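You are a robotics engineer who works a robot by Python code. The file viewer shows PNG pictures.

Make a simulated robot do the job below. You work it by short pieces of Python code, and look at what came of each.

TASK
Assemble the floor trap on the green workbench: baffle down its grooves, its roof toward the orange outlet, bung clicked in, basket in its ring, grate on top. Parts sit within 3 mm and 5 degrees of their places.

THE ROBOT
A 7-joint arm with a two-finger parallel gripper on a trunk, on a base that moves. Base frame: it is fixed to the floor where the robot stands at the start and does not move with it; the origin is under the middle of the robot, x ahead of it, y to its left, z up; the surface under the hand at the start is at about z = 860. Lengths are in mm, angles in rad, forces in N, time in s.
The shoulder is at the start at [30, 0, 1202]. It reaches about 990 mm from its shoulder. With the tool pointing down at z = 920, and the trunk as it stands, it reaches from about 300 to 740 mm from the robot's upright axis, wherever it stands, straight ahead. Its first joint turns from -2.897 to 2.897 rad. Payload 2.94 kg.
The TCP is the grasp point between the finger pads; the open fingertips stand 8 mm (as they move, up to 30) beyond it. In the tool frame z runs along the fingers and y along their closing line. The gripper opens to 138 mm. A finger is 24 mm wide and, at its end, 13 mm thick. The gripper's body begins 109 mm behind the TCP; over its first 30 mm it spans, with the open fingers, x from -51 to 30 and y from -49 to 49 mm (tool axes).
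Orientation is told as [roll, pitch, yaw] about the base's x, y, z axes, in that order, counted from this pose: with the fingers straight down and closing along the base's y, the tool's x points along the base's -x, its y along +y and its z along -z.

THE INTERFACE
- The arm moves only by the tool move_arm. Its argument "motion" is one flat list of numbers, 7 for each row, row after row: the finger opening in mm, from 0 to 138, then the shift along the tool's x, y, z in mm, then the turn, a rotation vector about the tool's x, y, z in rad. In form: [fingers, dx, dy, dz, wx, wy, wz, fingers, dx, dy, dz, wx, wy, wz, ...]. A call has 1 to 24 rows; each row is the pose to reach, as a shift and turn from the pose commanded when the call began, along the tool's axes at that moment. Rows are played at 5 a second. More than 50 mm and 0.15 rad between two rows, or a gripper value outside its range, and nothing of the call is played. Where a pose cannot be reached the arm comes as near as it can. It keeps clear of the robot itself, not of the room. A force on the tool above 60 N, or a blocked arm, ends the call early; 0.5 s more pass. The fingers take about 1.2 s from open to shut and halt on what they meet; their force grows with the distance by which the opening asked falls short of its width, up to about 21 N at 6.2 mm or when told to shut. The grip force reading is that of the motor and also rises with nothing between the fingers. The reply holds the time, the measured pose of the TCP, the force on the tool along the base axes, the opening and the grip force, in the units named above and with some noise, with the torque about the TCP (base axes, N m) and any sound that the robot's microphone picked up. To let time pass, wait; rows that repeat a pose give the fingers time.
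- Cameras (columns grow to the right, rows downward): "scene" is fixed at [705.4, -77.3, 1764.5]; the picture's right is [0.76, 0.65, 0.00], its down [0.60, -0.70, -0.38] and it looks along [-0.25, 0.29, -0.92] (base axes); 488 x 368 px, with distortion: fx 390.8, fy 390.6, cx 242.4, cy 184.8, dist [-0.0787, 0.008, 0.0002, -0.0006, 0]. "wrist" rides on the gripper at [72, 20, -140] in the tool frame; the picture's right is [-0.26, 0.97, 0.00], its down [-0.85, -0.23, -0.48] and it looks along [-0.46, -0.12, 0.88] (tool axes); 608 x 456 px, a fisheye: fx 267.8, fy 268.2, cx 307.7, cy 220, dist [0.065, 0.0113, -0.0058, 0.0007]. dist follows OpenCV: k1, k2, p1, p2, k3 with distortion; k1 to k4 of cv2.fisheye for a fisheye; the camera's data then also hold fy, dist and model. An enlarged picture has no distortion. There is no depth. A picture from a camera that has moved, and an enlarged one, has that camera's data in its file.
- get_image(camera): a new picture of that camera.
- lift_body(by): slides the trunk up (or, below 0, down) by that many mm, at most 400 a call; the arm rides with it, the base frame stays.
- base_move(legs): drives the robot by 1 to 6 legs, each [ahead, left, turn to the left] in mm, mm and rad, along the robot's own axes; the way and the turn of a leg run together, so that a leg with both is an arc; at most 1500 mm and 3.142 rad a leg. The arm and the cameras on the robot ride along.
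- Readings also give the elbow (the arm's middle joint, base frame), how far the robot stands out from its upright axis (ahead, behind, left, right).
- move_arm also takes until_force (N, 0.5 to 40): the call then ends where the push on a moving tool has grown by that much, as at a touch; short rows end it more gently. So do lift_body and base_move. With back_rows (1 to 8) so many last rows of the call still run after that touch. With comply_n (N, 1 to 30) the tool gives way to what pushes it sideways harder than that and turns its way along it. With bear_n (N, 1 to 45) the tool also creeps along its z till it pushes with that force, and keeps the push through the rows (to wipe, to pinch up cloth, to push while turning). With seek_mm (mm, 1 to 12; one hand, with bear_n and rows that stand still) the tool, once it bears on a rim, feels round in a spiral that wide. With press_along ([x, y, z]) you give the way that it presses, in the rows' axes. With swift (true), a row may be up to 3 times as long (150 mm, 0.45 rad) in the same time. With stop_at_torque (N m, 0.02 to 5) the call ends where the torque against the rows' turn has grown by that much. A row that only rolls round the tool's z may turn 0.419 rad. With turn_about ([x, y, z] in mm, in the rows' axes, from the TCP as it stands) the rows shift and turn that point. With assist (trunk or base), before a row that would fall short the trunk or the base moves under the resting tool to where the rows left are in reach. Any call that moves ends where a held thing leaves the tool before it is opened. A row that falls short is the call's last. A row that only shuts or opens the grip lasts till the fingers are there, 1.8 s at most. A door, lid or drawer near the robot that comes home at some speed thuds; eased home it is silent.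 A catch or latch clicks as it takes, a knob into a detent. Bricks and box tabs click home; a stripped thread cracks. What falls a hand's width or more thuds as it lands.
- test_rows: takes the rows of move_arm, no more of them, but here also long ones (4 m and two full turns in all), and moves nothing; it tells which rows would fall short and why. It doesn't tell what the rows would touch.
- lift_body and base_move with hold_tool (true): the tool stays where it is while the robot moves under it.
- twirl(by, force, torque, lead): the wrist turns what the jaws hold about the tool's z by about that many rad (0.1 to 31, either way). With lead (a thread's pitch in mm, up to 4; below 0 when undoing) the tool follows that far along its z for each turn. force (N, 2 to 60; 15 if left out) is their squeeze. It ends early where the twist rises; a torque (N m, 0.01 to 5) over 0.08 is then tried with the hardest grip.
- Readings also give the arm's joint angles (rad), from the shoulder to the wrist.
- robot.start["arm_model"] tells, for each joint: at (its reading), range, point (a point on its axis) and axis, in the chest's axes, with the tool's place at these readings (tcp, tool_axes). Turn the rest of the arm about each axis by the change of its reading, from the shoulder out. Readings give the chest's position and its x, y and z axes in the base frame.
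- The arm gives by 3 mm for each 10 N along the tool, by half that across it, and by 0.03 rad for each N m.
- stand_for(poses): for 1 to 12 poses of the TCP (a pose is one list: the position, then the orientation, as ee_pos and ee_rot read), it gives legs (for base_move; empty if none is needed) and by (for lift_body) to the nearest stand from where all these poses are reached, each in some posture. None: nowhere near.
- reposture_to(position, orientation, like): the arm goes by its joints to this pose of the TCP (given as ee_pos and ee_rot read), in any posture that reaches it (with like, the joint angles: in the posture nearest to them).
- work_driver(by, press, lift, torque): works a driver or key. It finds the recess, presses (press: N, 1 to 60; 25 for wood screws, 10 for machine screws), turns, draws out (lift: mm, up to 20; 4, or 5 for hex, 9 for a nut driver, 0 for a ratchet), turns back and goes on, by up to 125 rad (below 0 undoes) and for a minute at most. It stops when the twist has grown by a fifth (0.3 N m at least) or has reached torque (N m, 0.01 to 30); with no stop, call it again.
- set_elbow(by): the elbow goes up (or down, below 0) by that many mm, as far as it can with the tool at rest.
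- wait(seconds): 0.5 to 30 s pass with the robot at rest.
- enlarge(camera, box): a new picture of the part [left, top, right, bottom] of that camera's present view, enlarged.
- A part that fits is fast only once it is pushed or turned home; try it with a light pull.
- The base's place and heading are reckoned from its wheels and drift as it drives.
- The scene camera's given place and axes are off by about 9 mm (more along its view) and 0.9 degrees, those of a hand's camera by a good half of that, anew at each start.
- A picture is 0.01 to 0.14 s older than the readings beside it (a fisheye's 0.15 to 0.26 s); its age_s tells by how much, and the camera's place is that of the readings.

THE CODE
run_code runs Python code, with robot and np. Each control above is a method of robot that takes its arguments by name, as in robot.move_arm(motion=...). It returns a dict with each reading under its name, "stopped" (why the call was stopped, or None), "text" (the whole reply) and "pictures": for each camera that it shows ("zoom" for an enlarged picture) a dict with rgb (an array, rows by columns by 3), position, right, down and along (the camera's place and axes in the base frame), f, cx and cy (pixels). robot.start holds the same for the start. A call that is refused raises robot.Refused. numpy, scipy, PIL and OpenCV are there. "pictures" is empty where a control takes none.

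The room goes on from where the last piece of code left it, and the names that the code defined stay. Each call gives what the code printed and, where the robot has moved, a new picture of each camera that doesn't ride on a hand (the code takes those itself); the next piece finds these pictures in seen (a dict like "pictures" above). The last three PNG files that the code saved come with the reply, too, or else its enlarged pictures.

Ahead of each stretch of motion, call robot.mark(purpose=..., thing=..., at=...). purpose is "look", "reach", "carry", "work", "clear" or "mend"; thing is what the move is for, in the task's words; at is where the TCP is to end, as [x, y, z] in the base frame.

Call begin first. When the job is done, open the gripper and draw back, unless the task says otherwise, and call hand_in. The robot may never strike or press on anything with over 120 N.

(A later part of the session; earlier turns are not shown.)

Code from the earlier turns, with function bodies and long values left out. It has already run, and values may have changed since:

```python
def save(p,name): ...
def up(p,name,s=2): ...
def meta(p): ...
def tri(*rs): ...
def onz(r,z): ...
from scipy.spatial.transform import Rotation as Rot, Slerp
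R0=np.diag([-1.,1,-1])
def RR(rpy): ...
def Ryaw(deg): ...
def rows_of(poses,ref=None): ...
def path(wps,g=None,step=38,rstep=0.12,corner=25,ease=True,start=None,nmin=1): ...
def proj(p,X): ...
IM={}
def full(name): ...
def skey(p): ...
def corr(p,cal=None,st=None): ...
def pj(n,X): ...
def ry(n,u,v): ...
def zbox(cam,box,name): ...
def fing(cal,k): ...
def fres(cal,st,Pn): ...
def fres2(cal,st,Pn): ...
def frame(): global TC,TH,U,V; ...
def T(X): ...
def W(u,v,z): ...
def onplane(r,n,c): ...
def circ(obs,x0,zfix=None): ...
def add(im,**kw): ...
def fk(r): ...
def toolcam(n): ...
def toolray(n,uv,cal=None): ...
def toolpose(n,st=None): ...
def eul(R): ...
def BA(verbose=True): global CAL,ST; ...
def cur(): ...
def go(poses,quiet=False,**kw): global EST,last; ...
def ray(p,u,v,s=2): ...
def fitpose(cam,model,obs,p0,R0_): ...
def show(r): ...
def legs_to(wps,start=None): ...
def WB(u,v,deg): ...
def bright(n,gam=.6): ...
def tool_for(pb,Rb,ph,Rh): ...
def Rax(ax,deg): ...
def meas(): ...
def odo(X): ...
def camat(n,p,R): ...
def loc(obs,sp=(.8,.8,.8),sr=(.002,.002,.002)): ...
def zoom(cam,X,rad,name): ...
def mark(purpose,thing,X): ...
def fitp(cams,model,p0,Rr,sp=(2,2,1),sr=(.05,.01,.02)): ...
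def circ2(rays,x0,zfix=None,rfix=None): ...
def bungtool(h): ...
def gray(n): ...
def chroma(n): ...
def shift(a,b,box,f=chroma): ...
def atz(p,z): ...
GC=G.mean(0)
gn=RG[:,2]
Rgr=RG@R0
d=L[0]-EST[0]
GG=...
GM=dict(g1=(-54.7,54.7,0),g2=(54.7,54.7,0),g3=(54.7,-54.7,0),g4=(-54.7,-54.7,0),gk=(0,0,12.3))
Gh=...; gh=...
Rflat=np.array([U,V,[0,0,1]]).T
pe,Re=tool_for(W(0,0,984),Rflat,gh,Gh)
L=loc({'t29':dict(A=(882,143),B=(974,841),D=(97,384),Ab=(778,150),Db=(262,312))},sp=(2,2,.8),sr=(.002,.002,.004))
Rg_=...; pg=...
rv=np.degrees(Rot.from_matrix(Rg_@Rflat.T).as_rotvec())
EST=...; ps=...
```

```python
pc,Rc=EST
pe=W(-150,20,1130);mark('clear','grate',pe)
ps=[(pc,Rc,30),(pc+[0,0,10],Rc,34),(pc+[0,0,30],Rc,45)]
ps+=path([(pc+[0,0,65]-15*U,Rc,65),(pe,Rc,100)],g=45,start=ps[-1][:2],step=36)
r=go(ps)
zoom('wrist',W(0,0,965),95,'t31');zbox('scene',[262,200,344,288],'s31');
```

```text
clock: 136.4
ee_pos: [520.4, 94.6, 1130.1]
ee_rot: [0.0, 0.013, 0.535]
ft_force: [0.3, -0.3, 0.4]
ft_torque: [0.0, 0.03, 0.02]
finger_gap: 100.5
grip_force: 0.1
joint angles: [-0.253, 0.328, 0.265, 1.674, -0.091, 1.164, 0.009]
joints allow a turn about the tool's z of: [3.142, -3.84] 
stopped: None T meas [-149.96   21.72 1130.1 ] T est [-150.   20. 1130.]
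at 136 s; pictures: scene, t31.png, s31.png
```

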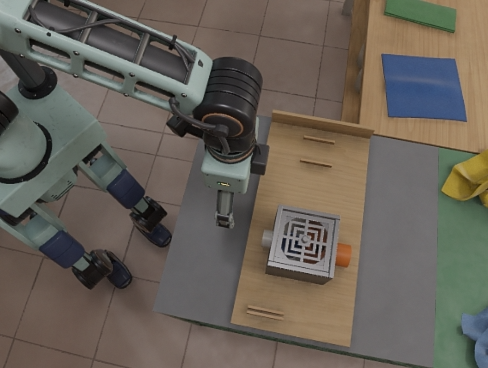

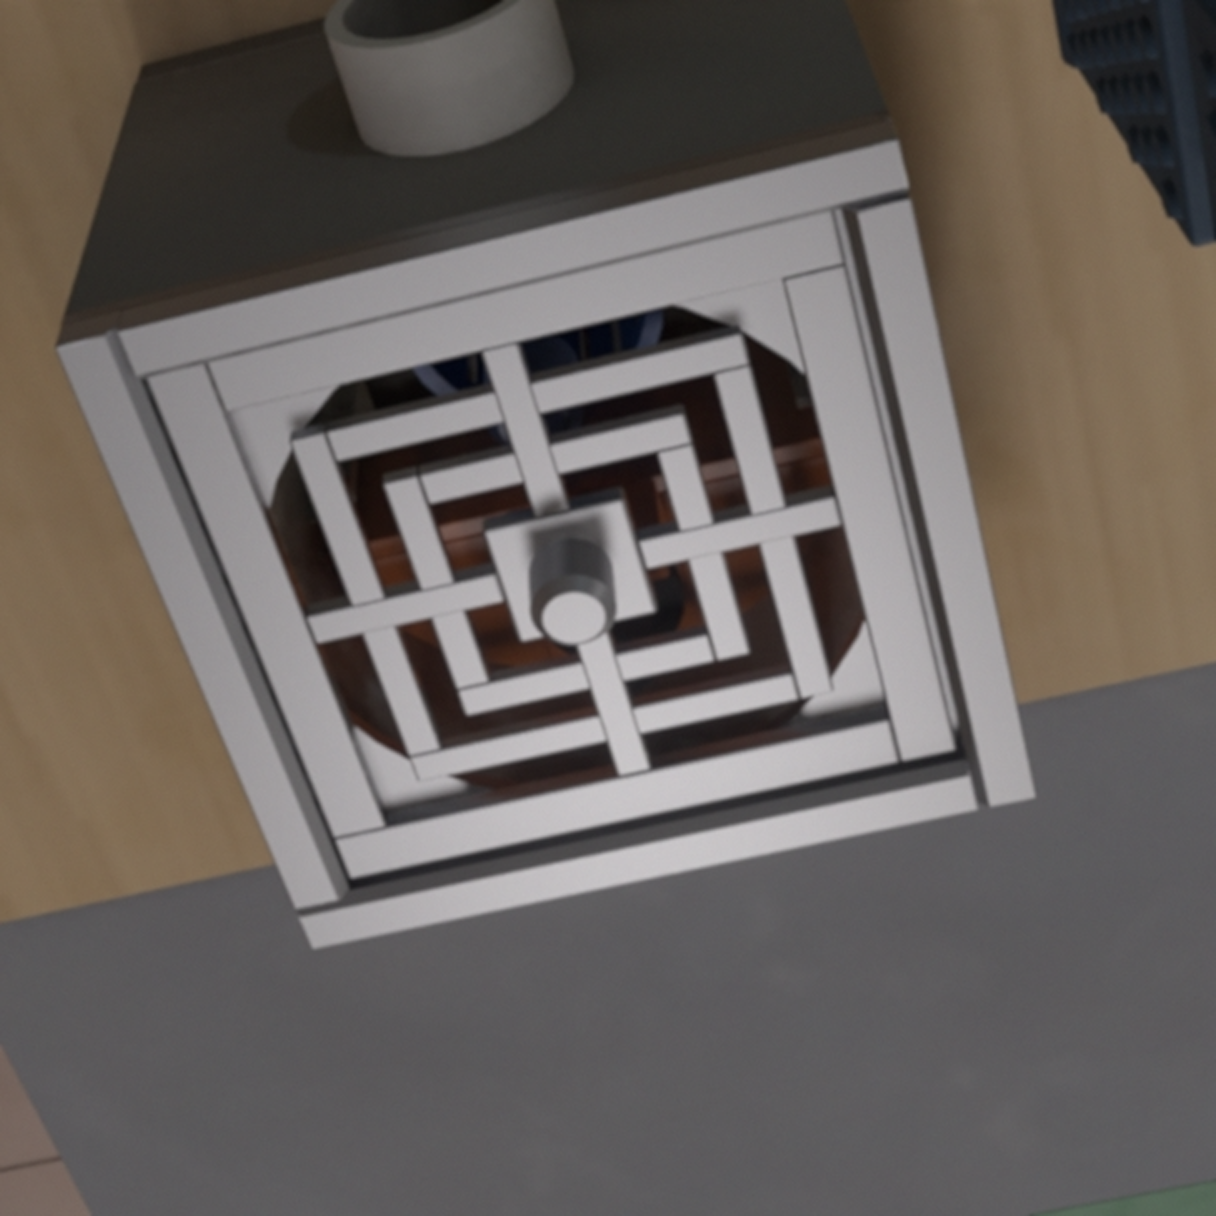

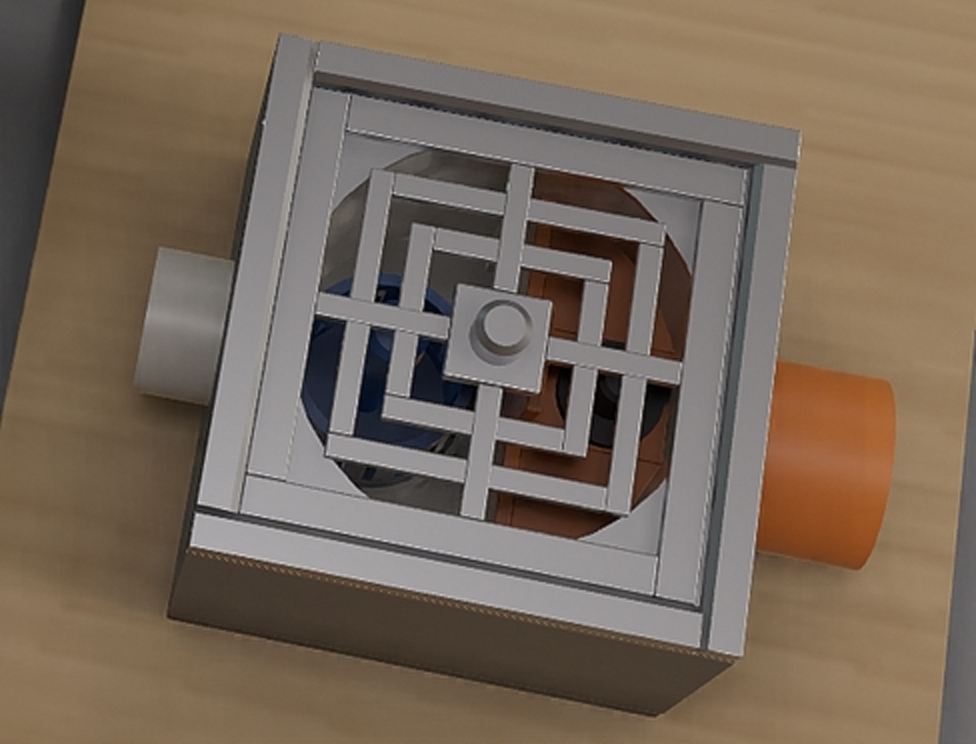

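```python
L=loc({'t31':dict(A=(898,139),B=(1037,797),C=(314,949),D=(55,348),Db=(141,66))},sp=(2,2,.8),sr=(.002,.002,.004))
pg,Rg_=fitp([(camat('t31',*L),dict(g2=(956,751),g3=(351,880),gk=(574,617))),(corr(IM['s31']),dict(g2=(749,169),g3=(696,604),gk=(506,323),g1=(312,88)))],GM,W(0,0,968),Rflat,sp=(5,5,5),sr=(.1,.1,.1))
rv=np.degrees(Rot.from_matrix(Rg_@Rflat.T).as_rotvec());print('grate',T(pg),rv@U,rv@V,rv[2])
```

```text
loc [ 0.81 -1.28 -0.21] [ 1.12 -1.09  0.11] res [-1.4  0.2  0.4  0.2 -0.   0.9  0.7 -1.1  0.3 -0.2]
tool T [-151.06   20.16 1130.25] [ 0.02  0.59 29.34]
fit [-0.33 -0.48  0.86] [ 0.2  -0.49 -0.2 ] res [ 0.8  0.4  0.4  0.5  1.8  0.6 -2.2  0.5 -1.3  0.1 -1.1  2.9  1.3  0.3]
grate [ -0.52  -0.26 968.86] -0.06507650383725275 -0.5313579098932967 -0.20272609084423274
at 136 s; pictures: none, as the robot has not moved
```

Request:
hand_in()

```text
Handed in.
```

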